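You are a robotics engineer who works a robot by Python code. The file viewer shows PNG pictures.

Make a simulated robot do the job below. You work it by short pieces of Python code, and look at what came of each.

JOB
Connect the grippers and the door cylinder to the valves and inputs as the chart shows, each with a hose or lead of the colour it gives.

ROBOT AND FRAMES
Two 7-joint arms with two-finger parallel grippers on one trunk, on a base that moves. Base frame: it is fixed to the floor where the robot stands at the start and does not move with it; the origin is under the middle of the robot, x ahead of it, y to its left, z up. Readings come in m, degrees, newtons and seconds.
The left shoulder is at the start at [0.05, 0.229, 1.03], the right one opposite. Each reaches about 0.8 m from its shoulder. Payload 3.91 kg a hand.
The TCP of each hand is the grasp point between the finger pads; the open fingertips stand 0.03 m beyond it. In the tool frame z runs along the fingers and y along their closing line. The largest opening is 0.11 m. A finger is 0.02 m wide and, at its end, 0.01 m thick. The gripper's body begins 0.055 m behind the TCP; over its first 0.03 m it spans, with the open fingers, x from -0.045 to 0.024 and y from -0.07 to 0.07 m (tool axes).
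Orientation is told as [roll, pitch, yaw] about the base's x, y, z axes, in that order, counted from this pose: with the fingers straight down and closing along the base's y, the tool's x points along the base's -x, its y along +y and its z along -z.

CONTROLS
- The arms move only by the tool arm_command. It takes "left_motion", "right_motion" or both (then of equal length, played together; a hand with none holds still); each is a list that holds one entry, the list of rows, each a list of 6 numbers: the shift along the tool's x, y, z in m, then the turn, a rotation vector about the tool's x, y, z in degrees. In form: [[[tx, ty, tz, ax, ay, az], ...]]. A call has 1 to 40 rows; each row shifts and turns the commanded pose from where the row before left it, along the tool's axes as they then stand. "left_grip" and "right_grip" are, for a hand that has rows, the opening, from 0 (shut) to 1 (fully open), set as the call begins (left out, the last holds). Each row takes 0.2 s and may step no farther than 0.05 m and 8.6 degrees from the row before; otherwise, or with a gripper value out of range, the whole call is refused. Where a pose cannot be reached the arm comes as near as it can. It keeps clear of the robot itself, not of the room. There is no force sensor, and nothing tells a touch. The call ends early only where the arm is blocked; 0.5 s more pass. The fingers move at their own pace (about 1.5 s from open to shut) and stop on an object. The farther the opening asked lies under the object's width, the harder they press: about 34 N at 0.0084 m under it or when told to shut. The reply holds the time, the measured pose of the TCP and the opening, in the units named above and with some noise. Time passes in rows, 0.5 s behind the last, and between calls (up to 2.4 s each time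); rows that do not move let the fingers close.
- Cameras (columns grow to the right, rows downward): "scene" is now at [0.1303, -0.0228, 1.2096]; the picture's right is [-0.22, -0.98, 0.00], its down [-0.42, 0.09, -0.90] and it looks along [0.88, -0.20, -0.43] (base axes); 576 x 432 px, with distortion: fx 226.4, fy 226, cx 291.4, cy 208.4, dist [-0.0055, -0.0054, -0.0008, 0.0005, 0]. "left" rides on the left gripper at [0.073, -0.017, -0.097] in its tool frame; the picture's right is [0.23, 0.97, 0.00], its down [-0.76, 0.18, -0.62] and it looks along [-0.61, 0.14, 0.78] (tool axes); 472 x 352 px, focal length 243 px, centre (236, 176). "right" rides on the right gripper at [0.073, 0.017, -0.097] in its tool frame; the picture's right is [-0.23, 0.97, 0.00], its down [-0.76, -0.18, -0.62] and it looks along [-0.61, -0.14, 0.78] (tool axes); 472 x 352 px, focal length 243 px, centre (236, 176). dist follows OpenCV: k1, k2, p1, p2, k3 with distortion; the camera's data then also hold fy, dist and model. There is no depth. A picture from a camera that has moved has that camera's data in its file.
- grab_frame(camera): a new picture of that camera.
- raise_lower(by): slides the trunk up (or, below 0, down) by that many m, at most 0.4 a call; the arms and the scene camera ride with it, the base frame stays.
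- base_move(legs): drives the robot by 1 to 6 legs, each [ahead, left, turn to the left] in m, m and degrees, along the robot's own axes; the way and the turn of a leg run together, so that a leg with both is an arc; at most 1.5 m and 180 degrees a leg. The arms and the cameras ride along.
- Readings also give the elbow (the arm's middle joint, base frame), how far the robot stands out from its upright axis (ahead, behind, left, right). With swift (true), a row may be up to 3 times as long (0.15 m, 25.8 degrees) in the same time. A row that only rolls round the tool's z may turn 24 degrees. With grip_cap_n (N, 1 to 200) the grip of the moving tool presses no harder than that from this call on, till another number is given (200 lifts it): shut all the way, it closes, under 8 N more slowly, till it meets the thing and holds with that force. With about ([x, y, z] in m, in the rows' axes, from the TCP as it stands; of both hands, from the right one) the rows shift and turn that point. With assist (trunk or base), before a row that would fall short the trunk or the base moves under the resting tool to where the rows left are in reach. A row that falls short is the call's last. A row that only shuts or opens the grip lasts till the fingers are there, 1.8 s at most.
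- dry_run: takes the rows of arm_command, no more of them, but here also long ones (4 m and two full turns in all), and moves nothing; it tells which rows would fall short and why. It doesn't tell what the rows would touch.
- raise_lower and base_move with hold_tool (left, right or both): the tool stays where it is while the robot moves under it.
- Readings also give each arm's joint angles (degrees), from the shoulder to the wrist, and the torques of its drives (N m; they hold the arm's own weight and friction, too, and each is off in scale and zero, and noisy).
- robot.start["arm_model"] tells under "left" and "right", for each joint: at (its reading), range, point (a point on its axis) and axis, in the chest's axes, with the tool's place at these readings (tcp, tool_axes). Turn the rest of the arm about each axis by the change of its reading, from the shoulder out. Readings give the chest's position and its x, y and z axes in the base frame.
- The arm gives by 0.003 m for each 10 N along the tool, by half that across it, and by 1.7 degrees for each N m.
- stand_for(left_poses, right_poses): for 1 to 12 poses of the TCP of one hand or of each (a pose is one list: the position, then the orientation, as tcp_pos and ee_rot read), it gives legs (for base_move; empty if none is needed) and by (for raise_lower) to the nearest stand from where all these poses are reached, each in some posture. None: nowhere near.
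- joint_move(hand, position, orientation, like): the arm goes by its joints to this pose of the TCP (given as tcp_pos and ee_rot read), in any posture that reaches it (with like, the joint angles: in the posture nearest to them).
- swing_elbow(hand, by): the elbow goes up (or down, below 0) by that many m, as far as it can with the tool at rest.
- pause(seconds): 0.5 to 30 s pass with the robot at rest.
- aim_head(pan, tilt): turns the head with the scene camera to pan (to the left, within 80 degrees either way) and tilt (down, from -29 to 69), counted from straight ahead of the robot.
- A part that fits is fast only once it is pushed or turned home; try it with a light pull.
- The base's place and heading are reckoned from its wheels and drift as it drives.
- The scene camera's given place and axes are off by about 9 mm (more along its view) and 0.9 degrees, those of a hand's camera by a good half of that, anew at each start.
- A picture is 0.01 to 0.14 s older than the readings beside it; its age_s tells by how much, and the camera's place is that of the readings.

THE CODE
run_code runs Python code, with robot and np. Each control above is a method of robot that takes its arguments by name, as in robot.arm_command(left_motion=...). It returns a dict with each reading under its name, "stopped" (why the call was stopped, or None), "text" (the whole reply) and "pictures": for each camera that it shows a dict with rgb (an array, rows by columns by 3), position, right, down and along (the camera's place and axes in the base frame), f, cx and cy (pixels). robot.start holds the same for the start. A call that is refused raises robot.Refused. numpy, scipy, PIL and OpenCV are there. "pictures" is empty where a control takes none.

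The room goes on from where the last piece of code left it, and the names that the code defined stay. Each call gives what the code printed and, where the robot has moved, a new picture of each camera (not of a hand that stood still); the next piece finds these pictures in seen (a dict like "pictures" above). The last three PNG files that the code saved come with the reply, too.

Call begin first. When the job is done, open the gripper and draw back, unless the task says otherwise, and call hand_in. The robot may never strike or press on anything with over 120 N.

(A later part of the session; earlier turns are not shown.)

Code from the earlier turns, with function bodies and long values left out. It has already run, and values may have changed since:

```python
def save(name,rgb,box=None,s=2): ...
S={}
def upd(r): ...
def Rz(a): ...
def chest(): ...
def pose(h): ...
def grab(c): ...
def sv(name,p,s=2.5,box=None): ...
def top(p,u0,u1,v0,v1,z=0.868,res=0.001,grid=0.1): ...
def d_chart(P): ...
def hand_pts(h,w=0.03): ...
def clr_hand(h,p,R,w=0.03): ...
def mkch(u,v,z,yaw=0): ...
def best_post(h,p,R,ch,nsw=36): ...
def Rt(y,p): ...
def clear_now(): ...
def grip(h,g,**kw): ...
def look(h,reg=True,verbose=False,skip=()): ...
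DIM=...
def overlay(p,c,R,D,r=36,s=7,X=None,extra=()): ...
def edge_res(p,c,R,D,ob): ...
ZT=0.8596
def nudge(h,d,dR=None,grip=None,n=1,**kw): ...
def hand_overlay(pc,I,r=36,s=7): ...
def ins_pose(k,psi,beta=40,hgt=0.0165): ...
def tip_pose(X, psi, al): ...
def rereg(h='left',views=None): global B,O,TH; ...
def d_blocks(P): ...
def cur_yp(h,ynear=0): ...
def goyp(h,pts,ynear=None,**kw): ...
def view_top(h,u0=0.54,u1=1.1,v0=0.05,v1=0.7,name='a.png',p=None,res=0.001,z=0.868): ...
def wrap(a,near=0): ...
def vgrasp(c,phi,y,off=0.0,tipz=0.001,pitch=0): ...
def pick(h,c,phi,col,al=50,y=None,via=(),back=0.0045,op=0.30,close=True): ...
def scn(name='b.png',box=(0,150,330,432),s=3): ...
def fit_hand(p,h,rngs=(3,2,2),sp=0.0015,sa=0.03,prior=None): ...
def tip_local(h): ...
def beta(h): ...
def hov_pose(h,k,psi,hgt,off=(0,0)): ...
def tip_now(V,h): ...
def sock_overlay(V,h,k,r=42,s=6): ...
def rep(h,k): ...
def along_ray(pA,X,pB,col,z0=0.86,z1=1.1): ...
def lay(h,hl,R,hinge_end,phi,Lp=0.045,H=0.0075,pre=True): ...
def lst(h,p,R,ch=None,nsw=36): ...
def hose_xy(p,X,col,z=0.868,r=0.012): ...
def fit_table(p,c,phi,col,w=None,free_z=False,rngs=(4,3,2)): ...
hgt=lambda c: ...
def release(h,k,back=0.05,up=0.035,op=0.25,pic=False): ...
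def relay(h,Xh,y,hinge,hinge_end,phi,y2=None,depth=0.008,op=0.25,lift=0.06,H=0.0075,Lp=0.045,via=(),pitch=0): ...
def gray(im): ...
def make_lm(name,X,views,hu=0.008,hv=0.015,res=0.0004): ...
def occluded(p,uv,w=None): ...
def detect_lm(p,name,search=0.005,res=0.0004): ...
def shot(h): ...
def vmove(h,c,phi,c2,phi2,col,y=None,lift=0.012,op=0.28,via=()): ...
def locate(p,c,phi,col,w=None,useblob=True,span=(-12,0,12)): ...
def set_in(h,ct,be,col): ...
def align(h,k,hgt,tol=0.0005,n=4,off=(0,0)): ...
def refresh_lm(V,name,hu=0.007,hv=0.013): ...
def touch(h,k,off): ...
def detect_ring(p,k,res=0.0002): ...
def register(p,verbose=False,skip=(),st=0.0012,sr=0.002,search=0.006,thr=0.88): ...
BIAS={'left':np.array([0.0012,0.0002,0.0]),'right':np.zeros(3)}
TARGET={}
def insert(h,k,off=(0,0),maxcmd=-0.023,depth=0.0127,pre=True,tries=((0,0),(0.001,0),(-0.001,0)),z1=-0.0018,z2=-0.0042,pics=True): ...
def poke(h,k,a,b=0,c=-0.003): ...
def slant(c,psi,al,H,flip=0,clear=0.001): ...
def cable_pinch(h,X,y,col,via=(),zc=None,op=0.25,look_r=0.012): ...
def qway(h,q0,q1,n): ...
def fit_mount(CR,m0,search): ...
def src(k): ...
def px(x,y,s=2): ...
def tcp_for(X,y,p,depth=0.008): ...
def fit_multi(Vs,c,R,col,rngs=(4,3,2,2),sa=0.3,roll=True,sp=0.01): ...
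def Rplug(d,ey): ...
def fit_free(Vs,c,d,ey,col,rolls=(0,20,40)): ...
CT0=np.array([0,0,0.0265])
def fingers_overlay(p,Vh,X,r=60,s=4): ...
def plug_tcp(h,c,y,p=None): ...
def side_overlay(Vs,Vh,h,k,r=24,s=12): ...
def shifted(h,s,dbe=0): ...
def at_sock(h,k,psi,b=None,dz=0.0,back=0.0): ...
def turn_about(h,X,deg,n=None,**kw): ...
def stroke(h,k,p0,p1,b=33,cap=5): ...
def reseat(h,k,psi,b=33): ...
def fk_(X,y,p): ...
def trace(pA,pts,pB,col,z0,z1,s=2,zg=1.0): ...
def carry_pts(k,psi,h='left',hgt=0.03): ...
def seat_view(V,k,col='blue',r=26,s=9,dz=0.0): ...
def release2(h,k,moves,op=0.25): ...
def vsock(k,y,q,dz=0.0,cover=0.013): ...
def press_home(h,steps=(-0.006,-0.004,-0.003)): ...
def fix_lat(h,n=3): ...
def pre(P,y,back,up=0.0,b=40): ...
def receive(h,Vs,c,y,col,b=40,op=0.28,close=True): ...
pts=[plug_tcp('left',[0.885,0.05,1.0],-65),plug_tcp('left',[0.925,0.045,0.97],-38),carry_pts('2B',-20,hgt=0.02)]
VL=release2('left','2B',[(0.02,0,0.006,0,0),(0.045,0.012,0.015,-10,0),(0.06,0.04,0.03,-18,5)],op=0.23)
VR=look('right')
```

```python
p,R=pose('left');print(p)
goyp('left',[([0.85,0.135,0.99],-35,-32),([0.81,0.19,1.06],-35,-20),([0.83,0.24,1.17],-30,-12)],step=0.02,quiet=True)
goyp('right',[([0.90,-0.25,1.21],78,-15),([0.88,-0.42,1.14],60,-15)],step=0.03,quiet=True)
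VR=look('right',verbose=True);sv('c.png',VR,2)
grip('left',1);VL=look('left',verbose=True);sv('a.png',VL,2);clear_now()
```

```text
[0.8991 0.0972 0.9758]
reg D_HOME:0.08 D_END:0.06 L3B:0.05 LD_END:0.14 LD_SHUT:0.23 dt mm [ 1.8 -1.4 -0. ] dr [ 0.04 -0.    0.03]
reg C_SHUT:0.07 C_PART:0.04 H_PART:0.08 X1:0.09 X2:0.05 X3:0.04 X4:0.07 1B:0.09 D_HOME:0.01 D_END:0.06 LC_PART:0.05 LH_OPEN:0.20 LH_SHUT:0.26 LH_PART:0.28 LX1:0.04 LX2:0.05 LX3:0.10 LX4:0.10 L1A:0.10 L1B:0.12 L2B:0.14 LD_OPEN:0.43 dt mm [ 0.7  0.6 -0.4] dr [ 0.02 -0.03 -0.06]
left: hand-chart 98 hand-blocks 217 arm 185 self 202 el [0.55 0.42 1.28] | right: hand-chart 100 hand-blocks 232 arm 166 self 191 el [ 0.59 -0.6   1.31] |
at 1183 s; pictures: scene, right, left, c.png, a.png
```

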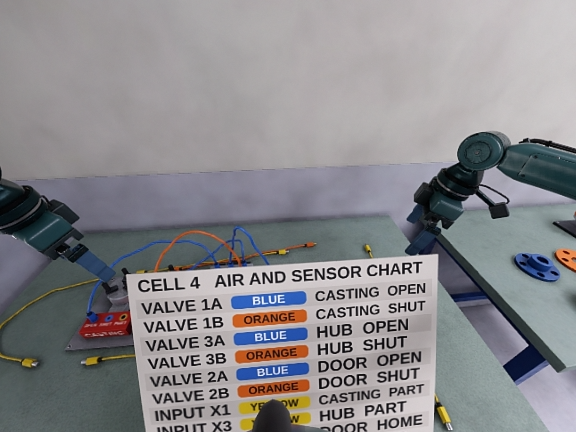

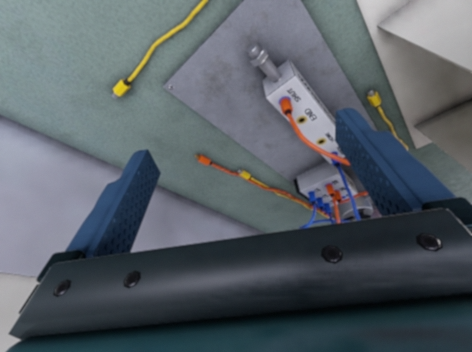

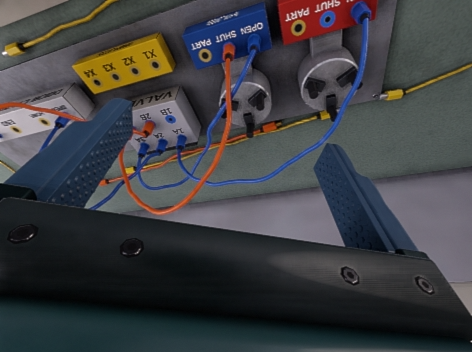

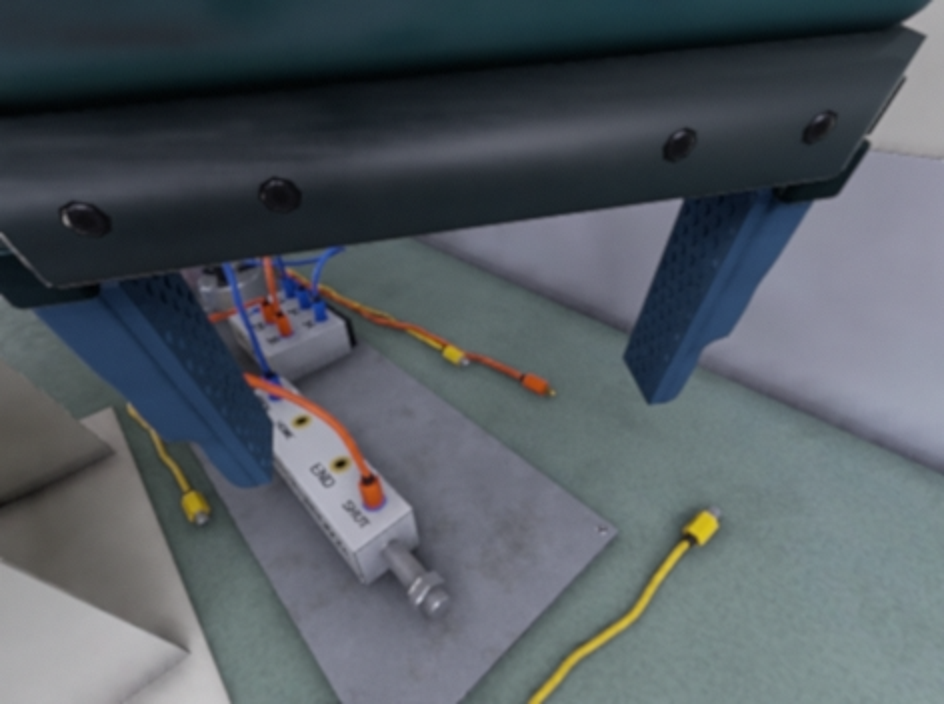

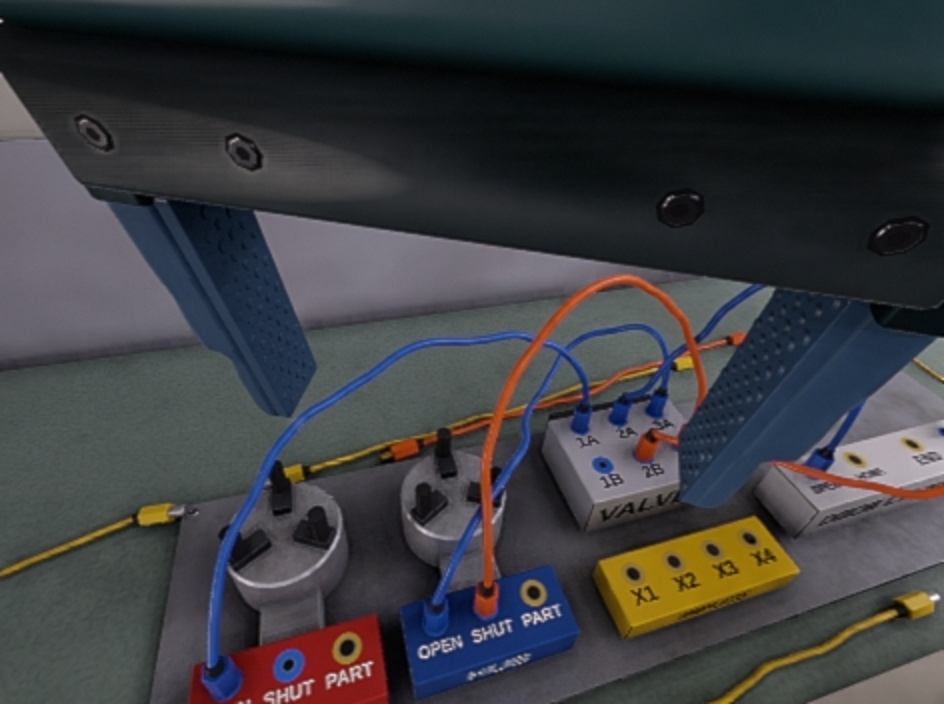

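```python
save('a.png',top(VL,0.9,1.2,-0.3,0.7,0.866,0.001),None,1)
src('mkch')
for (u,v,z,yaw) in ((0.405,0.10,1.23,0),(0.405,0.10,1.23,-7),(0.405,0.0,1.23,-7),(0.405,0.10,1.18,-7)):
    ch=mkch(u,v,z,yaw);print('base',u,v,z,yaw)
    for X,y,q in (([1.052,0.337,0.866],-90,-15),([1.052,0.337,0.866],-70,-25),([1.052,0.337,0.866],-55,-25),([1.054,0.23,0.866],-70,-10),([1.054,0.23,0.866],-55,-20),([1.054,0.23,0.866],-110,20)):
        t=tcp_for(X,y,q,0.003);b=best_post('left',t,Rt(y,q),ch,24);print('  ',X,y,q,None if b is None else (np.round(b[1:4],3),np.round(b[4])),np.round(clr_hand('left',t,Rt(y,q)),3))
```

```text
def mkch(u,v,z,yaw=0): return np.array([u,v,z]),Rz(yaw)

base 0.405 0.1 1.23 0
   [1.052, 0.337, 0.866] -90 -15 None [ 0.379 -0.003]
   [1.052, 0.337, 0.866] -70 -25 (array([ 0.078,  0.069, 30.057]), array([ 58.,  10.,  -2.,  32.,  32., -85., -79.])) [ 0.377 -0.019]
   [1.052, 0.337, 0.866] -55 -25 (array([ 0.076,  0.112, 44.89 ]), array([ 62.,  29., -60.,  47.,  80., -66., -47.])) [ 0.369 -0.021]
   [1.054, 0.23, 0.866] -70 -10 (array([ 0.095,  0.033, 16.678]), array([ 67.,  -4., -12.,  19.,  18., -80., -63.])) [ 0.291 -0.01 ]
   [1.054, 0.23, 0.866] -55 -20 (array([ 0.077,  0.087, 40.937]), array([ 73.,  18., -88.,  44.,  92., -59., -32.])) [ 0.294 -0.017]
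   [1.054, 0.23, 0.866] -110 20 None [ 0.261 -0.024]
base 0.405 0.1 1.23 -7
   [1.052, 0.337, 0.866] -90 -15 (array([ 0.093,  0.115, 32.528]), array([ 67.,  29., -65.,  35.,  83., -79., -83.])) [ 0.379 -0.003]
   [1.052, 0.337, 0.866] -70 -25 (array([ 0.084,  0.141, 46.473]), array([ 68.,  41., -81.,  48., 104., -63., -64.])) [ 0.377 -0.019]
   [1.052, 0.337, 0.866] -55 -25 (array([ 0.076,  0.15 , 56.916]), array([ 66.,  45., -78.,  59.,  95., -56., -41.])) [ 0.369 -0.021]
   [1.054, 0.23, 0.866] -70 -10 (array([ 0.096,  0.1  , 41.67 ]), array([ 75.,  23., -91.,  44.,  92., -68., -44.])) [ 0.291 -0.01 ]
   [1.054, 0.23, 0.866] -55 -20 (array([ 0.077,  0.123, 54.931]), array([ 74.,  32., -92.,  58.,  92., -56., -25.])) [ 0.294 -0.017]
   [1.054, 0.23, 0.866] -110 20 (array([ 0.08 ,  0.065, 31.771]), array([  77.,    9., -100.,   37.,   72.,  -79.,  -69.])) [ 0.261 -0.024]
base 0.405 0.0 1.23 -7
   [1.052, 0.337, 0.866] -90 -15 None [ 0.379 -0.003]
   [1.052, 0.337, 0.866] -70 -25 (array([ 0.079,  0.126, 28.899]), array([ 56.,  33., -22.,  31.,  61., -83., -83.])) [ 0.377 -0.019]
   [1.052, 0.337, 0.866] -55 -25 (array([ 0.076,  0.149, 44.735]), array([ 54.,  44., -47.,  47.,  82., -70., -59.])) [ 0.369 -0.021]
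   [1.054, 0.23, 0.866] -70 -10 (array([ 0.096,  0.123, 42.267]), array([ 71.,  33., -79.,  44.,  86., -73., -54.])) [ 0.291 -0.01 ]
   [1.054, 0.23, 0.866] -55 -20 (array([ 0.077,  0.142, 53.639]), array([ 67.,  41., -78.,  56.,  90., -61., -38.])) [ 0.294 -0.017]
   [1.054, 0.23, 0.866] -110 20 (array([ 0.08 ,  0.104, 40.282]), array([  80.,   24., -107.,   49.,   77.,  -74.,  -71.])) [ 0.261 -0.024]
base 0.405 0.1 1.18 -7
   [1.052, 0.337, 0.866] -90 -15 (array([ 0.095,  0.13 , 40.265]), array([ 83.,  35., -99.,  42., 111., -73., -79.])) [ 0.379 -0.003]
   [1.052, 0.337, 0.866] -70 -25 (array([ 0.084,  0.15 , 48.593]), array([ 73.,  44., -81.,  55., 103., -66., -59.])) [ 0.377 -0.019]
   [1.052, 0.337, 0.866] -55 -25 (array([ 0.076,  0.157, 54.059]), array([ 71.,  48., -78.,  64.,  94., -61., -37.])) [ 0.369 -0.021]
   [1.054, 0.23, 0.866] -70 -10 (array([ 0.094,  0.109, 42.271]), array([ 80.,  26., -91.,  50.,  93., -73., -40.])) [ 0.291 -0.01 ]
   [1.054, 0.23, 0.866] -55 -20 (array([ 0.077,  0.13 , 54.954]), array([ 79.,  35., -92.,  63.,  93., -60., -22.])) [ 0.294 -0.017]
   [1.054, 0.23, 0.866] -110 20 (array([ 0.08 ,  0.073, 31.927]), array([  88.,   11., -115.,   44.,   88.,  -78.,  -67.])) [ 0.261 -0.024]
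at 1183 s; pictures: a.png
```

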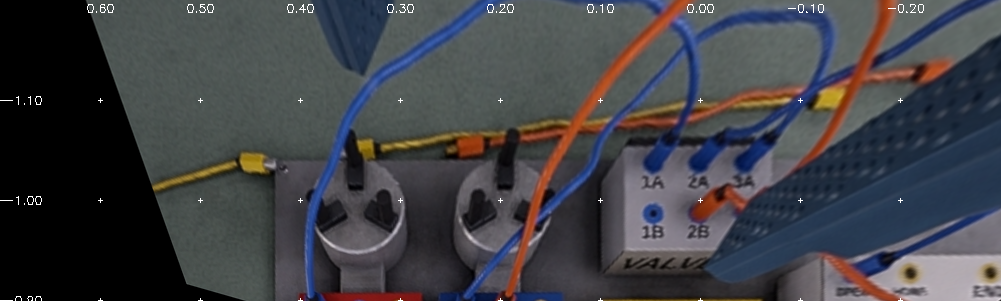

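```python
for (u,v,z,yaw) in ((0.405,-0.096,1.28,0),(0.405,-0.22,1.23,0),(0.405,-0.22,1.23,7),(0.405,-0.22,1.15,7),(0.405,-0.30,1.18,7),(0.405,-0.16,1.18,7)):
    ch=mkch(u,v,z,yaw);print('base',u,v,z,yaw)
    for X,y,q in (([1.121,-0.19,0.864],55,-45),([1.121,-0.19,0.864],45,-50),([1.121,-0.19,0.864],70,-45),([1.10,-0.125,0.866],55,-50),([1.10,-0.125,0.866],70,-50)):
        t=tcp_for(X,y,q,0.004);b=best_post('right',t,Rt(y,q),ch,24);print('  ',X,y,q,None if b is None else (np.round(b[1:4],3),np.round(b[4])),np.round(clr_hand('right',t,Rt(y,q)),3))
print({k:v for k,v in S.items() if 'stand' in k or 'out' in k or 'base' in k})
```

```text
base 0.405 -0.096 1.28 0
   [1.121, -0.19, 0.864] 55 -45 None [0.234 0.012]
   [1.121, -0.19, 0.864] 45 -50 None [ 0.204 -0.001]
   [1.121, -0.19, 0.864] 70 -45 None [0.258 0.012]
   [1.1, -0.125, 0.866] 55 -50 None [0.198 0.001]
   [1.1, -0.125, 0.866] 70 -50 None [0.238 0.001]
base 0.405 -0.22 1.23 0
   [1.121, -0.19, 0.864] 55 -45 None [0.234 0.012]
   [1.121, -0.19, 0.864] 45 -50 (array([0.012, 0.012, 9.852]), array([ 67.,  -8., -82.,  12., 115., -29., -54.])) [ 0.204 -0.001]
   [1.121, -0.19, 0.864] 70 -45 None [0.258 0.012]
   [1.1, -0.125, 0.866] 55 -50 None [0.198 0.001]
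   [1.1, -0.125, 0.866] 70 -50 None [0.238 0.001]
base 0.405 -0.22 1.23 7
   [1.121, -0.19, 0.864] 55 -45 (array([ 0.043,  0.055, 23.238]), array([ 69.,   7., -87.,  25., 116., -35., -52.])) [0.234 0.012]
   [1.121, -0.19, 0.864] 45 -50 (array([ 0.07 ,  0.072, 36.596]), array([ 66.,  14., -87.,  42.,  93., -22., -21.])) [ 0.204 -0.001]
   [1.121, -0.19, 0.864] 70 -45 None [0.258 0.012]
   [1.1, -0.125, 0.866] 55 -50 (array([ 0.034,  0.047, 27.676]), array([ 66.,   5., -85.,  32., 107., -27., -42.])) [0.198 0.001]
   [1.1, -0.125, 0.866] 70 -50 None [0.238 0.001]
base 0.405 -0.22 1.15 7
   [1.121, -0.19, 0.864] 55 -45 (array([ 0.074,  0.083, 38.858]), array([ 76.,  16., -87.,  44., 103., -38., -32.])) [0.234 0.012]
   [1.121, -0.19, 0.864] 45 -50 (array([ 0.075,  0.093, 43.128]), array([ 73.,  20., -87.,  56.,  81., -29.,  -4.])) [ 0.204 -0.001]
   [1.121, -0.19, 0.864] 70 -45 (array([ 0.03 ,  0.048, 10.416]), array([ 77.,   3., -88.,  12., 129., -56., -71.])) [0.258 0.012]
   [1.1, -0.125, 0.866] 55 -50 (array([ 0.063,  0.072, 35.314]), array([ 73.,  12., -84.,  49.,  92., -32., -21.])) [0.198 0.001]
   [1.1, -0.125, 0.866] 70 -50 (array([ 0.038,  0.054, 26.348]), array([ 75.,   5., -85.,  28., 123., -45., -62.])) [0.238 0.001]
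base 0.405 -0.3 1.18 7
   [1.121, -0.19, 0.864] 55 -45 (array([ 0.064,  0.021, 11.803]), array([  78.,   -8., -126.,   14.,  -23.,   35.,  129.])) [0.234 0.012]
   [1.121, -0.19, 0.864] 45 -50 (array([ 0.076,  0.047, 26.529]), array([ 70.,   4., -83.,  37.,  79., -28.,  -8.])) [ 0.204 -0.001]
   [1.121, -0.19, 0.864] 70 -45 None [0.258 0.012]
   [1.1, -0.125, 0.866] 55 -50 (array([ 0.047,  0.007, 12.162]), array([ 73., -11., -93.,  16., 117., -30., -42.])) [0.198 0.001]
   [1.1, -0.125, 0.866] 70 -50 None [0.238 0.001]
base 0.405 -0.16 1.18 7
   [1.121, -0.19, 0.864] 55 -45 (array([ 0.037,  0.099, 43.322]), array([ 74.,  22., -90.,  45., 113., -36., -42.])) [0.234 0.012]
   [1.121, -0.19, 0.864] 45 -50 (array([ 0.052,  0.109, 49.85 ]), array([ 71.,  27., -90.,  57.,  93., -25., -16.])) [ 0.204 -0.001]
   [1.121, -0.19, 0.864] 70 -45 (array([-0.008,  0.064, 11.757]), array([ 75.,   9., -92.,  14., 136., -57., -78.])) [0.258 0.012]
   [1.1, -0.125, 0.866] 55 -50 (array([ 0.03 ,  0.092, 43.221]), array([ 71.,  20., -87.,  53., 101., -29., -30.])) [0.198 0.001]
   [1.1, -0.125, 0.866] 70 -50 (array([ 0.006,  0.075, 31.078]), array([ 72.,  13., -88.,  33., 130., -44., -69.])) [0.238 0.001]
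{'stands out': [0.547, 0.295, 0.589, 0.568], "right joints allow a turn about the tool's z of": [200.0, -140.0], "left joints allow a turn about the tool's z of": [180.0, -160.0]}
at 1183 s; pictures: none, as the robot has not moved
```

```python
import inspect
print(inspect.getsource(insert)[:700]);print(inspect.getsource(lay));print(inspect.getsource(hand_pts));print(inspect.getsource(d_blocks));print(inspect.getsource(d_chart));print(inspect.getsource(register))
p=grab('scene');save('a.png',p['rgb'],None,2)
VL=look('left');sv('b.png',VL,2);VR=look('right');sv('c.png',VR,2)
print(chest(),CT0);clear_now()
```

```text
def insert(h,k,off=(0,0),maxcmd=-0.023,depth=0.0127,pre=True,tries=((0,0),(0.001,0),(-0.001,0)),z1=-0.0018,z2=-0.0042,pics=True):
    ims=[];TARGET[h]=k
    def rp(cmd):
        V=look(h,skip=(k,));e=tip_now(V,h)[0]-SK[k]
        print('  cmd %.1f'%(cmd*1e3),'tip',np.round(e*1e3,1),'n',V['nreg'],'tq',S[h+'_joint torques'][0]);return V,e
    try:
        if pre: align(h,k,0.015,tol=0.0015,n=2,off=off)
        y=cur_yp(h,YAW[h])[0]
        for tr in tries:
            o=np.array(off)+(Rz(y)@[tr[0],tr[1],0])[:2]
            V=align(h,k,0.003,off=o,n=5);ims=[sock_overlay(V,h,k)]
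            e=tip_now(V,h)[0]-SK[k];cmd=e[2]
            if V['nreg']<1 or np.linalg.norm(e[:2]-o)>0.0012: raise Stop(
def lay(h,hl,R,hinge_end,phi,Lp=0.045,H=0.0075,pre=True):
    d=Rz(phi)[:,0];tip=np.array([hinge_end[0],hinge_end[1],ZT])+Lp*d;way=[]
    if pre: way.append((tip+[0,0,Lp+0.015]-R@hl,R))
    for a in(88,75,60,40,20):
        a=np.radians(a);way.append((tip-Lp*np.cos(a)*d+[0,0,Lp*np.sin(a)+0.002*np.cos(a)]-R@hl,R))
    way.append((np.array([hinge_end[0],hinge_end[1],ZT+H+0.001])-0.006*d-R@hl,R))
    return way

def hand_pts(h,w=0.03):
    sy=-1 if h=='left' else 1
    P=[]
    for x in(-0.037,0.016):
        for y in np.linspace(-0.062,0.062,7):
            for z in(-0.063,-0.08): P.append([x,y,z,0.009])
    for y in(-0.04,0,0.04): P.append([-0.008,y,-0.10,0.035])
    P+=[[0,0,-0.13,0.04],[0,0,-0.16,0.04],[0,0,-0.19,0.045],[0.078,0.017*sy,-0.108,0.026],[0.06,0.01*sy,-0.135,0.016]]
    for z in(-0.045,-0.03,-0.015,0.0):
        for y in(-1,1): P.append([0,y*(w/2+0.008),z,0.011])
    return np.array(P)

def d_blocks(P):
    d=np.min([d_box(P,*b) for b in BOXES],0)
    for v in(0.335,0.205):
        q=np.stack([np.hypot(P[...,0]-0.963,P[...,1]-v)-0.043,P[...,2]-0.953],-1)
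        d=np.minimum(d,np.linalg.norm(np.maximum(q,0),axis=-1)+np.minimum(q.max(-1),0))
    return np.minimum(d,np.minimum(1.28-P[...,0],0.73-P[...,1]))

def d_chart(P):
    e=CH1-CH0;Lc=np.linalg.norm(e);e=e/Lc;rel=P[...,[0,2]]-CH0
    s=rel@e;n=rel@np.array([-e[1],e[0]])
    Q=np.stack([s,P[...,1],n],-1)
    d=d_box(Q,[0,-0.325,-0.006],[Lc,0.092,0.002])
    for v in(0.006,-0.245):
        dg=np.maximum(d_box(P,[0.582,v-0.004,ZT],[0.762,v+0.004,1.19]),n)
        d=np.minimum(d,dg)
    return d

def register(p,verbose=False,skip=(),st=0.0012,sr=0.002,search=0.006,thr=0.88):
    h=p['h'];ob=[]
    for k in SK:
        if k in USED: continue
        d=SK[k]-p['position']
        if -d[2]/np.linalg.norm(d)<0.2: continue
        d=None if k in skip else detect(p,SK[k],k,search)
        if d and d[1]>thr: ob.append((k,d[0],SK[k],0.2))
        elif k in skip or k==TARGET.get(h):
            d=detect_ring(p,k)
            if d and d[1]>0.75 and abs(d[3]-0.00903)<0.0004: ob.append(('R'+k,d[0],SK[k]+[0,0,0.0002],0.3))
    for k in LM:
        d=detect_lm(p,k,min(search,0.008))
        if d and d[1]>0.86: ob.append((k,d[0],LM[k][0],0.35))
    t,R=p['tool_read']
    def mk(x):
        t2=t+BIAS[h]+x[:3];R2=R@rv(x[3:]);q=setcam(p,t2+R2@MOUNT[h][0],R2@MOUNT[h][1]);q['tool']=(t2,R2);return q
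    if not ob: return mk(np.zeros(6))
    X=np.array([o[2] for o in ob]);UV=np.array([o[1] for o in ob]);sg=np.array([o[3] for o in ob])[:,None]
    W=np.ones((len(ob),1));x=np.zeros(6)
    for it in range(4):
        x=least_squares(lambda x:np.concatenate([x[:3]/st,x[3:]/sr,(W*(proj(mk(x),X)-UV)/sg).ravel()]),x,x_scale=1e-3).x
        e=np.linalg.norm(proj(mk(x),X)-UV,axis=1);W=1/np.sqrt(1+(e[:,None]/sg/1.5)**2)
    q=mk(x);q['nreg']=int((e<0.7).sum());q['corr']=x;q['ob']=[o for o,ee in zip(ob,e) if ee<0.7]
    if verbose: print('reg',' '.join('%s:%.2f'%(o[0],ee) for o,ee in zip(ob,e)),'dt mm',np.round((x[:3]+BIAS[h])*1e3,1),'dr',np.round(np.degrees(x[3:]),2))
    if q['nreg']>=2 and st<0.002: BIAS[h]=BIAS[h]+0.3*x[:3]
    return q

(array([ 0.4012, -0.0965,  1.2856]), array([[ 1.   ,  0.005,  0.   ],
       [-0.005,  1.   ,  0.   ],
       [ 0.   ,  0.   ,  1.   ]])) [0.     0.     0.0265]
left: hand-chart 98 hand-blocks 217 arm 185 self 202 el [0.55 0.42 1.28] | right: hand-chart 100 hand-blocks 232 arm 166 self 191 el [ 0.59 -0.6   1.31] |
at 1183 s; pictures: a.png, b.png, c.png
```

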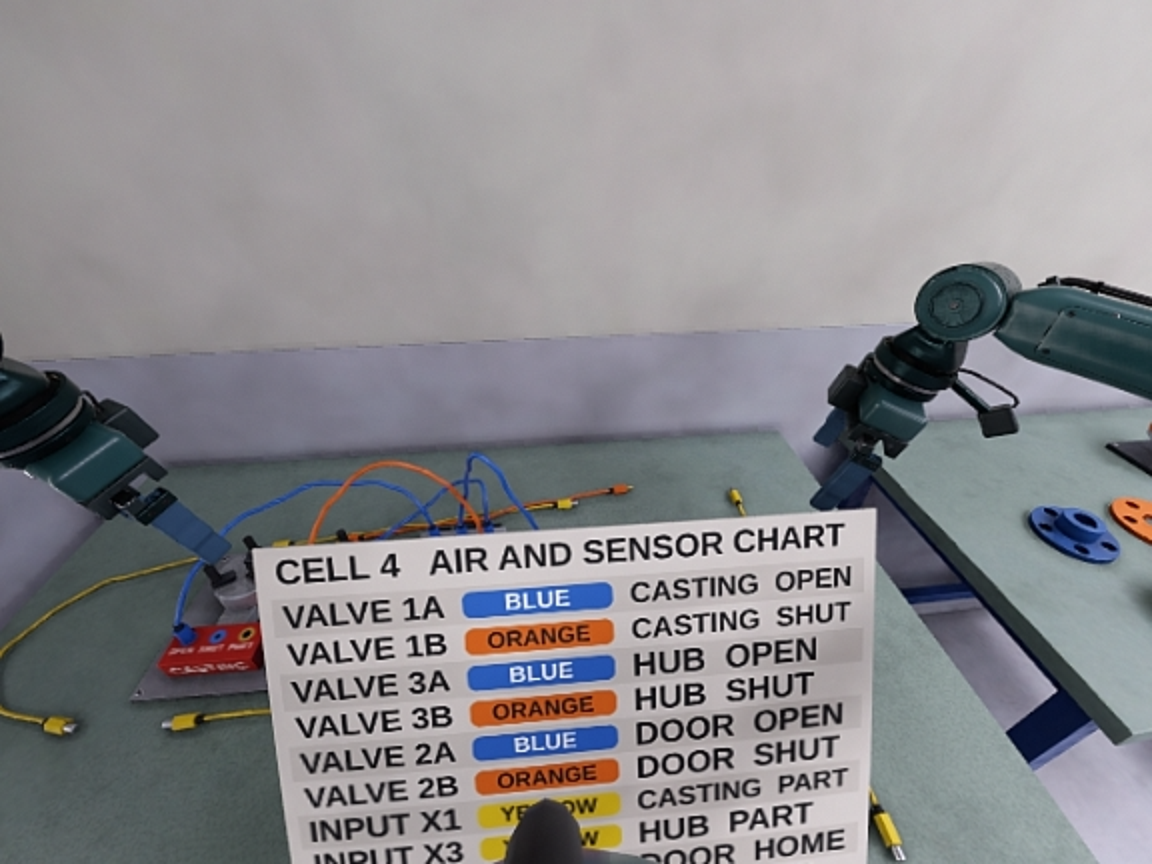

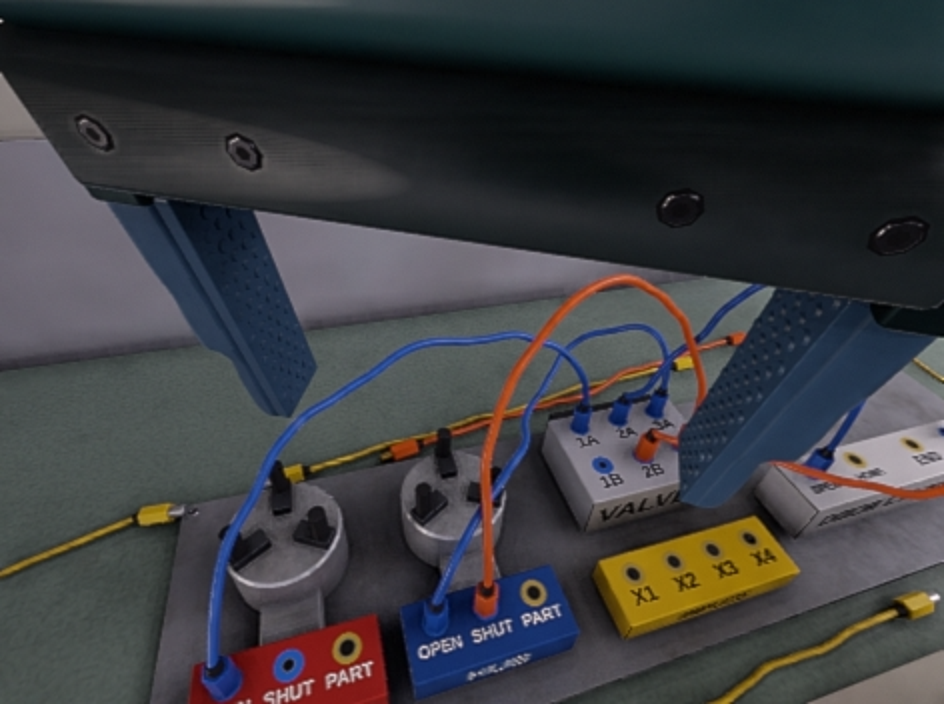

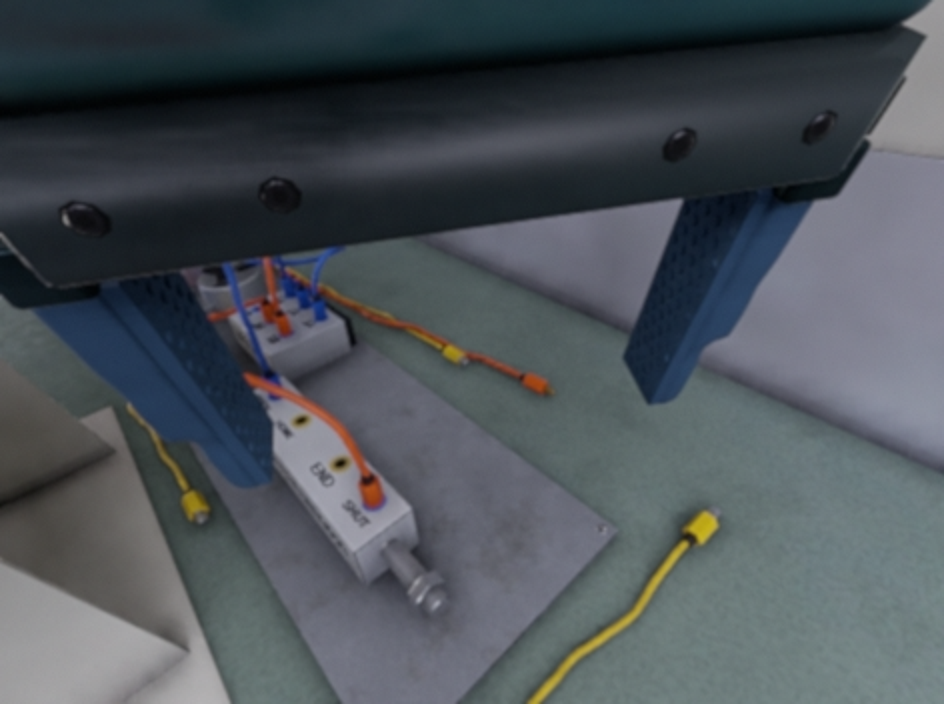

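```python
goyp('left',[([0.80,0.42,1.33],-30,-12)])
goyp('right',[([0.86,-0.45,1.26],50,-25)])
clear_now()
c,C=chest();yaw0=np.degrees(np.arctan2(C[1,0],C[0,0]));print(c,yaw0)
print(S.keys())
print({k:S[k] for k in S if 'stand' in k or 'base' in k or 'reach' in k})
```

```text
left at [0.8   0.421 1.328] err [ 0.5  0.9 -2. ] deg 0.4 w 0.1101 q [ 124   78  -87   79   97 -116  -25] clr h 119 231 a 198
right at [ 0.86  -0.452  1.261] err [-0.5 -1.9  0.8] deg 0.4 w 0.1099 q [115  73 -93  98 110 -87 -23] clr h 99 262 a 184
left: hand-chart 288 hand-blocks 230 arm 209 self 204 el [0.52 0.43 1.34] | right: hand-chart 113 hand-blocks 356 arm 197 self 201 el [ 0.55 -0.62  1.33] | 
[ 0.4012 -0.0966  1.2856] -0.2850367100655864
dict_keys(['stopped', 'clock', 'left_tcp_pos', 'left_ee_rot', 'left_gripper_width', 'left_joint angles', 'left_joint torques', 'left_elbow', 'right_tcp_pos', 'right_ee_rot', 'right_gripper_width', 'right_joint angles', 'right_joint torques', 'right_elbow', 'trunk travel left (down, up)', 'robot x, y, heading', 'stands out', 'chest position', 'chest axes', 'head pan, tilt', 'arm_model', "right joints allow a turn about the tool's z of", "left joints allow a turn about the tool's z of", 'stopped in leg 2'])
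{'stands out': [0.524, 0.295, 0.594, 0.58]}
at 1186 s; pictures: scene, right, left
```

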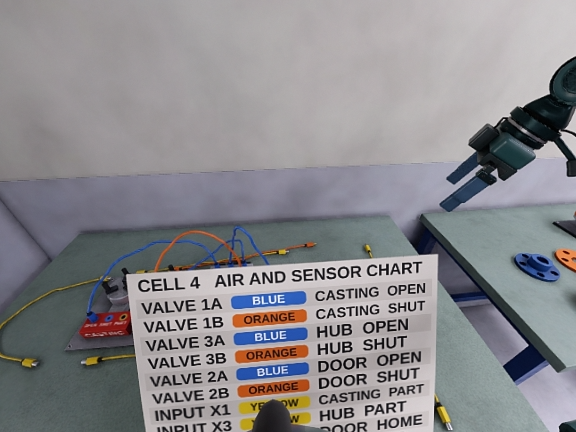

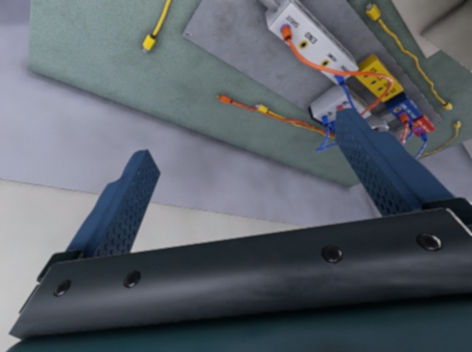

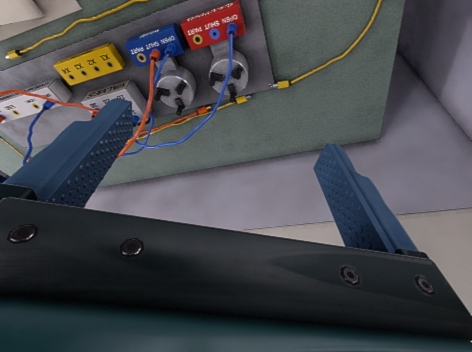

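```python
r=upd(robot.base_move(legs=[[0.0,-0.124,0],[0,0,7.3]]));print(r['stopped'],chest());clear_now()
```

```text
None (array([ 0.4008, -0.222 ,  1.2852]), array([[ 0.9924, -0.1228,  0.0001],
       [ 0.1228,  0.9924, -0.0005],
       [ 0.    ,  0.0005,  1.    ]]))
left: hand-chart 215 hand-blocks 307 arm 241 self 205 el [0.45 0.31 1.34] | right: hand-chart 185 hand-blocks 314 arm 194 self 202 el [ 0.61 -0.72  1.33] |
at 1188 s; pictures: scene, right, left
```

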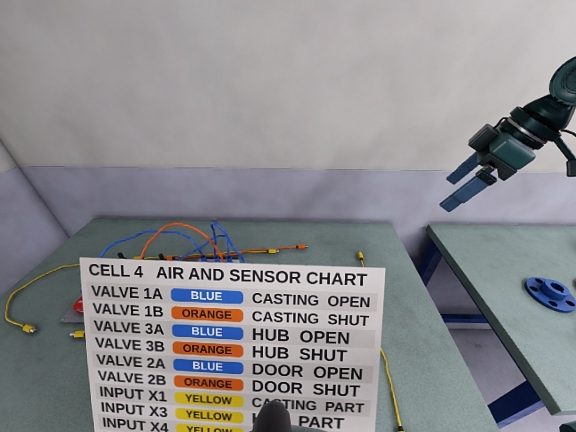

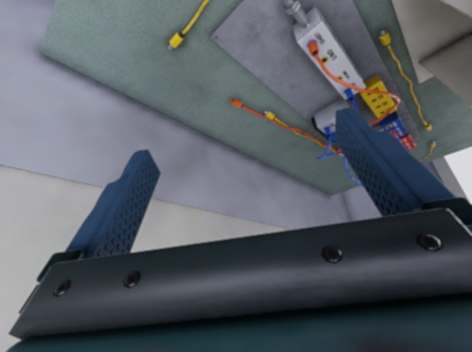

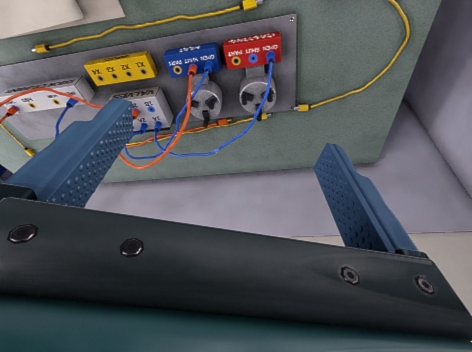

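```python
r=upd(robot.raise_lower(by=-0.125));print(r['stopped'],chest()[0]);clear_now()
BIAS['left']=np.zeros(3);BIAS['right']=np.zeros(3)
print(pose('left')[0],pose('right')[0],cur_yp('left',-30),cur_yp('right',60))
VL=rereg('left');VL=look('left',verbose=True);sv('a.png',VL,2)
VR=look('right',verbose=True);sv('b.png',VR,2)
```

```text
None [ 0.3995 -0.2199  1.1614]
left: hand-chart 184 hand-blocks 296 arm 177 self 202 el [0.45 0.31 1.21] | right: hand-chart 179 hand-blocks 249 arm 159 self 201 el [ 0.61 -0.72  1.21] | 
[0.7302 0.3439 1.2045] [ 0.9002 -0.5142  1.1361] (np.float64(-22.872943237799365), np.float64(-11.999999999999991)) (np.float64(57.52705676220064), np.float64(-24.69999999999999))
reg C_SHUT:0.03 C_PART:0.02 H_PART:0.13 X3:0.02 X4:0.02 1B:0.08 LC_OPEN:0.10 LC_SHUT:0.10 LC_PART:0.04 LH_OPEN:0.07 LH_SHUT:0.12 LH_PART:0.22 LX3:0.04 LX4:0.09 L1A:0.16 dt mm [ 2.9  0.  -1.1] dr [ 0.09  0.11 -0.01]
dyaw 0.00 O [ 0.0023  0.003  -0.0005] chest [ 0.4024 -0.2199  1.1609]
reg C_SHUT:0.02 C_PART:0.01 H_PART:0.12 X3:0.03 X4:0.03 1B:0.13 LC_OPEN:0.11 LC_SHUT:0.10 LC_PART:0.04 LH_OPEN:0.07 LH_SHUT:0.13 LH_PART:0.22 LX3:0.04 LX4:0.12 L1A:0.15 dt mm [-0.6 -0.2 -0.5] dr [ 0.03  0.04 -0.01]
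at 1190 s; pictures: scene, right, left, a.png, b.png
```

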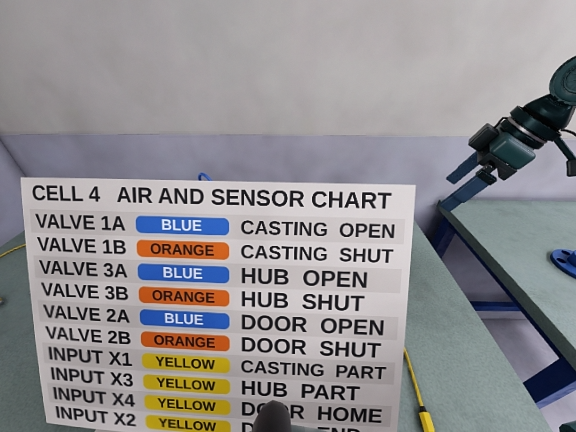

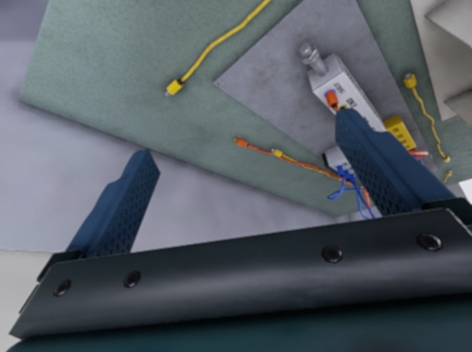

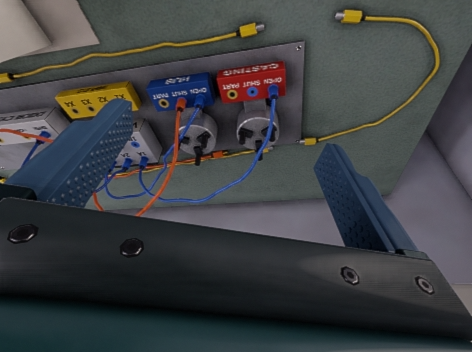

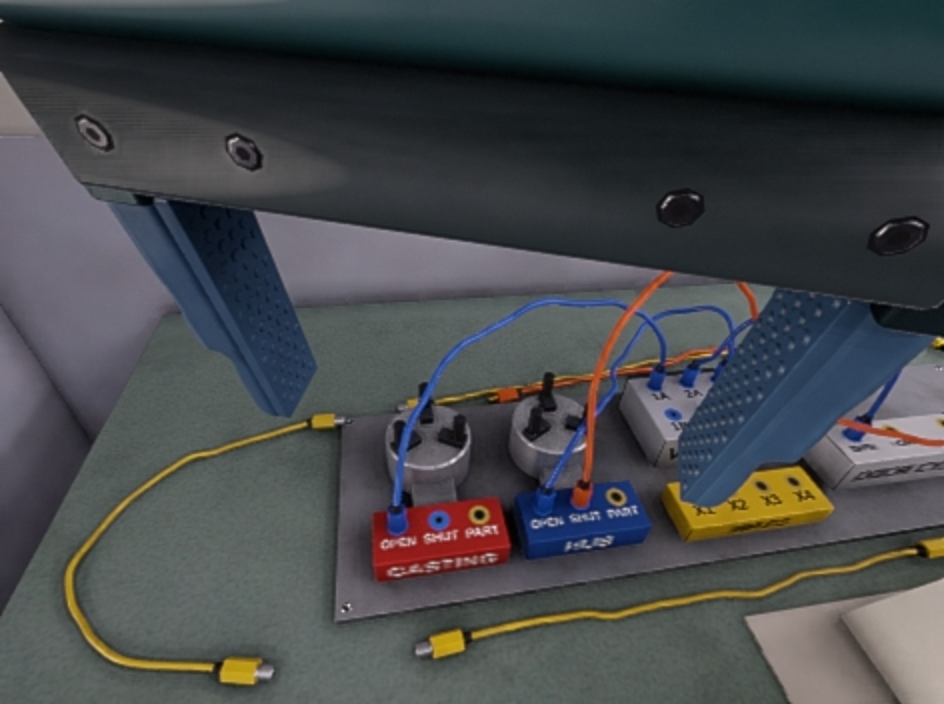

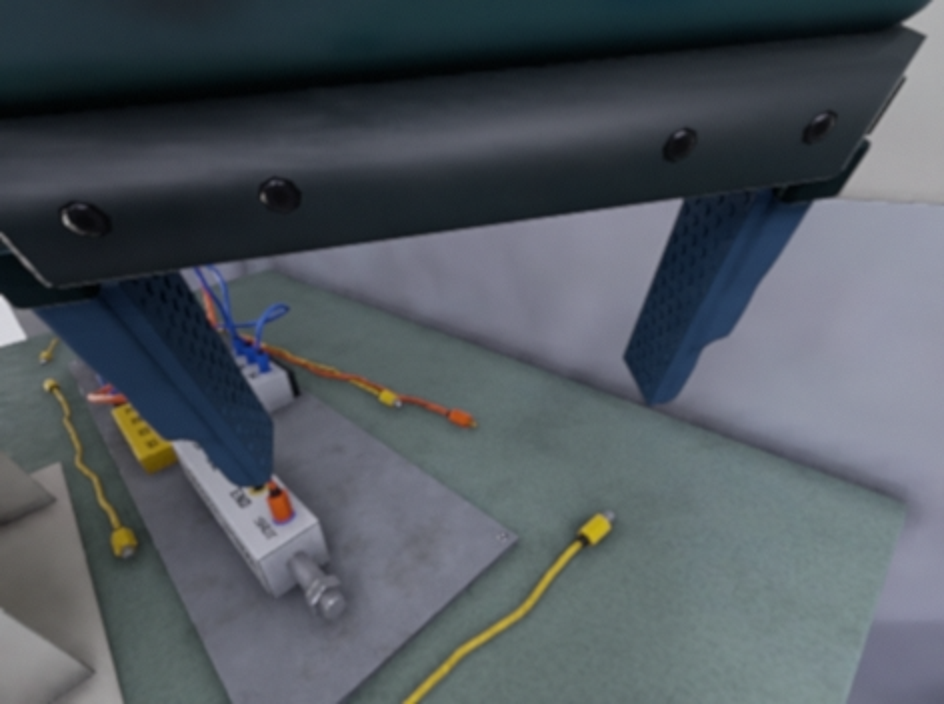

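```python
print(S['trunk travel left (down, up)'])
ch=chest()
for X in ([1.121,-0.19,ZT+0.004],[1.127,-0.23,ZT+0.006]):
  print(X)
  for y in (50,60,70,80,90,100):
    s=''
    for p in (-30,-40,-50,-60):
        t=tcp_for(X,y,p,0.008);b=best_post('right',t,Rt(y,p),ch);hc=clr_hand('right',t,Rt(y,p))
        s+=' p%d: '%p+('none        ' if b is None else 'd%.0f m%.0f h%.0f '%(b[1]*1e3,b[3],hc[1]*1e3))
    print(y,s)
```

```text
[-0.381, 0.122]
[1.121, -0.19, 0.8636]
50  p-30: d17 m17 h13  p-40: d60 m35 h10  p-50: d80 m40 h-4  p-60: d60 m43 h-28 
60  p-30: none         p-40: d44 m24 h10  p-50: d64 m34 h-4  p-60: d62 m37 h-28 
70  p-30: none         p-40: none         p-50: none         p-60: none        
80  p-30: none         p-40: none         p-50: none         p-60: none        
90  p-30: none         p-40: none         p-50: none         p-60: none        
100  p-30: none         p-40: none         p-50: none         p-60: none        
[1.127, -0.23, 0.8656]
50  p-30: d45 m24 h15  p-40: d76 m40 h12  p-50: d90 m45 h-2  p-60: d64 m48 h-28 
60  p-30: none         p-40: d61 m27 h12  p-50: d78 m35 h-2  p-60: d64 m37 h-28 
70  p-30: none         p-40: none         p-50: none         p-60: none        
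80  p-30: none         p-40: none         p-50: none         p-60: none        
90  p-30: none         p-40: none         p-50: none         p-60: none        
100  p-30: none         p-40: none         p-50: none         p-60: none
at 1190 s; pictures: none, as the robot has not moved
```

```python
cE=np.array([1.127,-0.23,0.8671])
gp,gR=slant(cE,60,42,0.0075);print(gp)
goyp('right',[([1.02,-0.36,1.06],60,-42),(gp+[-0.01,-0.02,0.05],60,-42)],grip=0.55)
V=look('right',verbose=True);sv('b.png',V,2)
c,phi,ql=locate(V,cE,-77,'orange',S['right_gripper_width']);print(c,phi,ql)
save('a.png',overlay(V,c,Rz(phi),DIM['hose'],42,6),None,1);clear_now()
```

```text
[ 1.1212 -0.2401  0.8896]
right at [ 1.112 -0.261  0.941] err [ 0.9 -0.9  1.3] deg 0.3 w 0.0603 q [ 82  22 -89  46 112 -48 -40] clr h 176 65 a 95
[ 1.1276 -0.2315  0.8671] -91.03877619032448 (74, 0.41)
left: hand-chart 184 hand-blocks 292 arm 175 self 207 el [0.46 0.32 1.21] | right: hand-chart 253 hand-blocks 71 arm 97 self 101 el [ 0.78 -0.51  1.12] |
at 1194 s; pictures: scene, right, b.png, a.png
```

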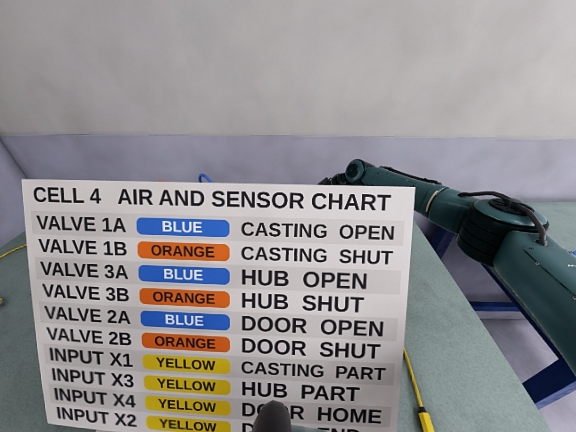

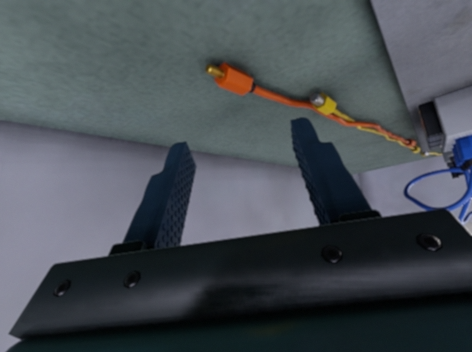

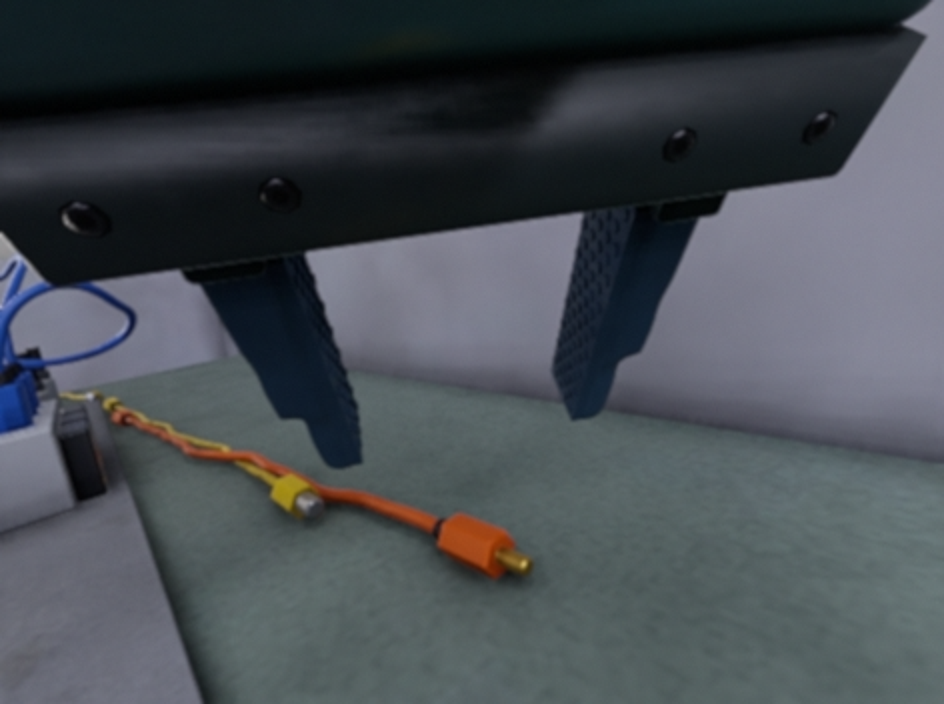

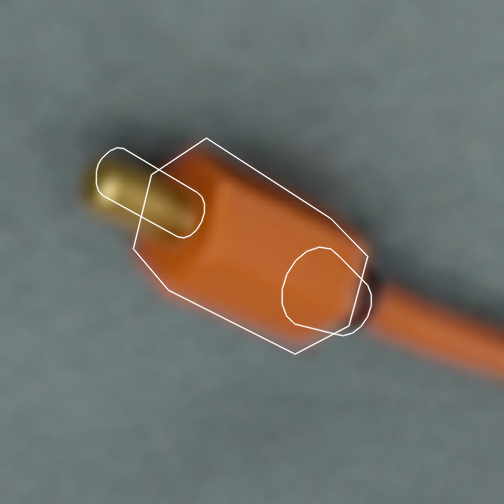

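```python
cE=np.array([1.1276,-0.2315,0.8671])
gp,gR=slant(cE,62,41,0.0075,clear=0.002)
print(clr_hand('right',gp,gR),best_post('right',gp,gR,chest())[1:4])
goyp('right',[(gp+[0,0,0.012],62,-41)],step=0.015,minblk=0.003)
V=look('right');t,R=V['tool'];print(t-gp)
nudge('right',gp-t,n=3);V=look('right');print(V['tool'][0]-gp);sv('a.png',V,2)
w=grip('right',0,grip_cap_n=7);print(w);w=grip('right',0,grip_cap_n=200);print(w)
V=look('right');sv('b.png',V,2)
```

```text
(np.float64(0.26323757814015225), np.float64(0.020801877696588266)) (np.float64(0.05708276128014382), np.float64(0.06937372137161088), np.float64(22.813934454828058))
right at [ 1.122 -0.241  0.905] err [0.1 0.4 2.4] deg 0.7 w 0.0603 q [ 78  13 -85  30 114 -50 -51] clr h 258 33 a 62
[-0.      0.0007  0.0138]
[ 0.0003 -0.0006 -0.0012]
0.016
0.0149
at 1200 s; pictures: scene, right, a.png, b.png
```

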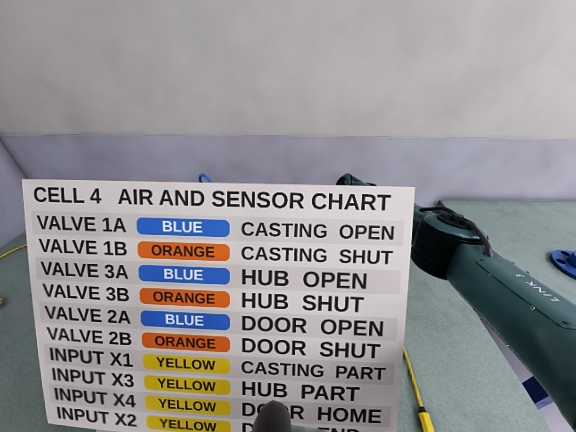

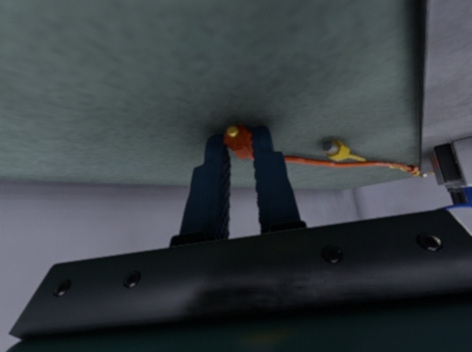

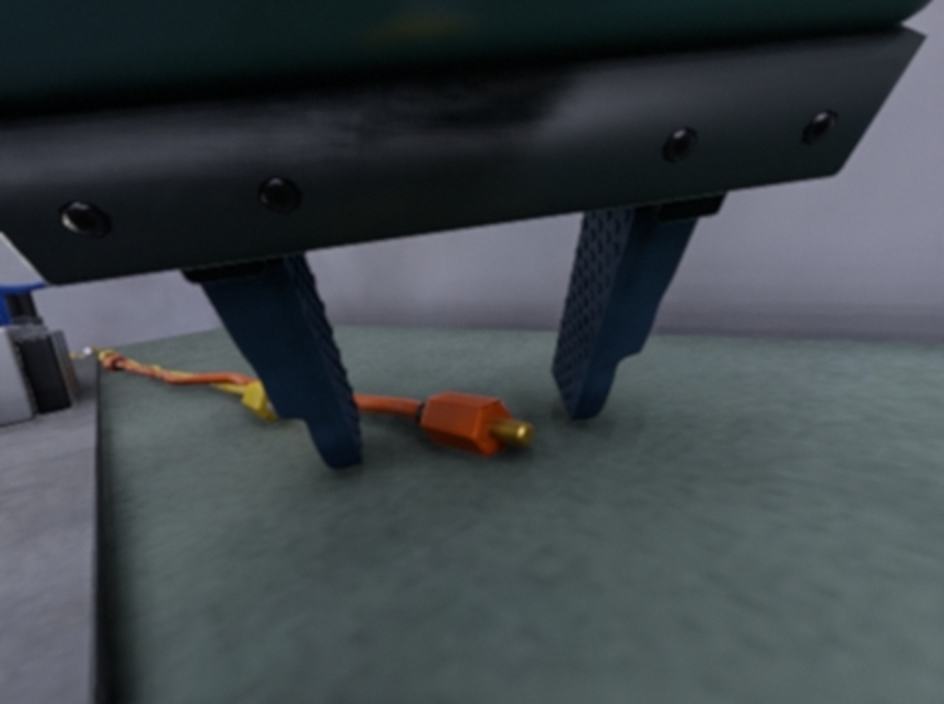

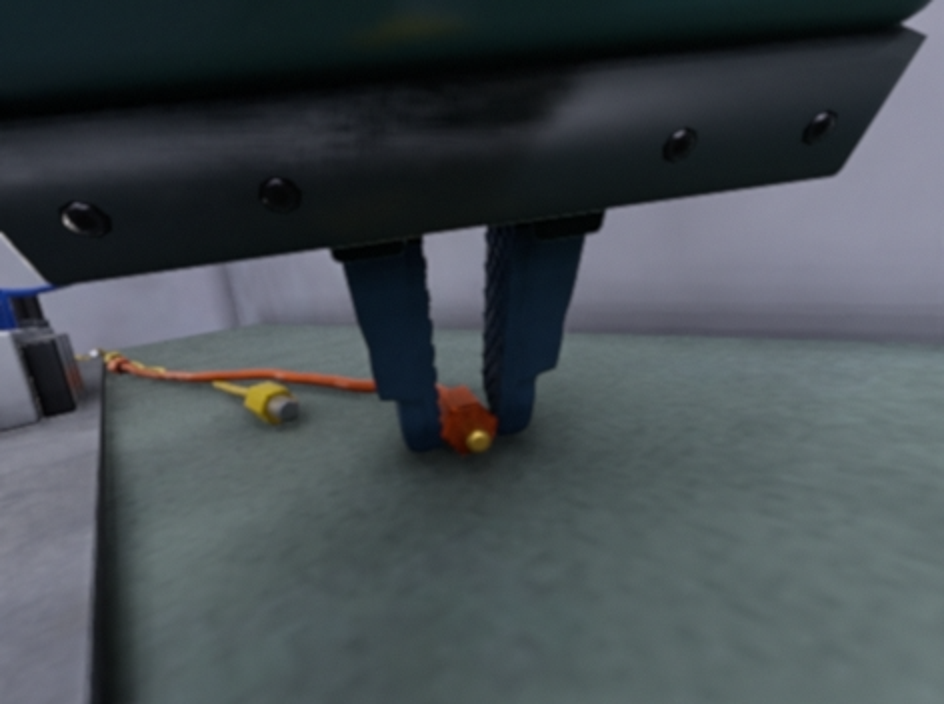

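```python
p,R=pose('right')
goyp('right',[(p+[0,0,0.02],62,-41),([1.125,-0.33,0.93],66,-41),([1.11,-0.45,0.97],72,-41)],step=0.012)
V=look('right');sv('a.png',V,2);VL=look('left');sv('b.png',VL,2)
```

```text
right at [ 1.109 -0.452  0.971] err [-1.2 -2.2  0.8] deg 0.6 w 0.0149 q [ 83  32 -80  26 121 -76 -77] clr h 264 40 a 63
at 1205 s; pictures: scene, right, a.png, b.png
```

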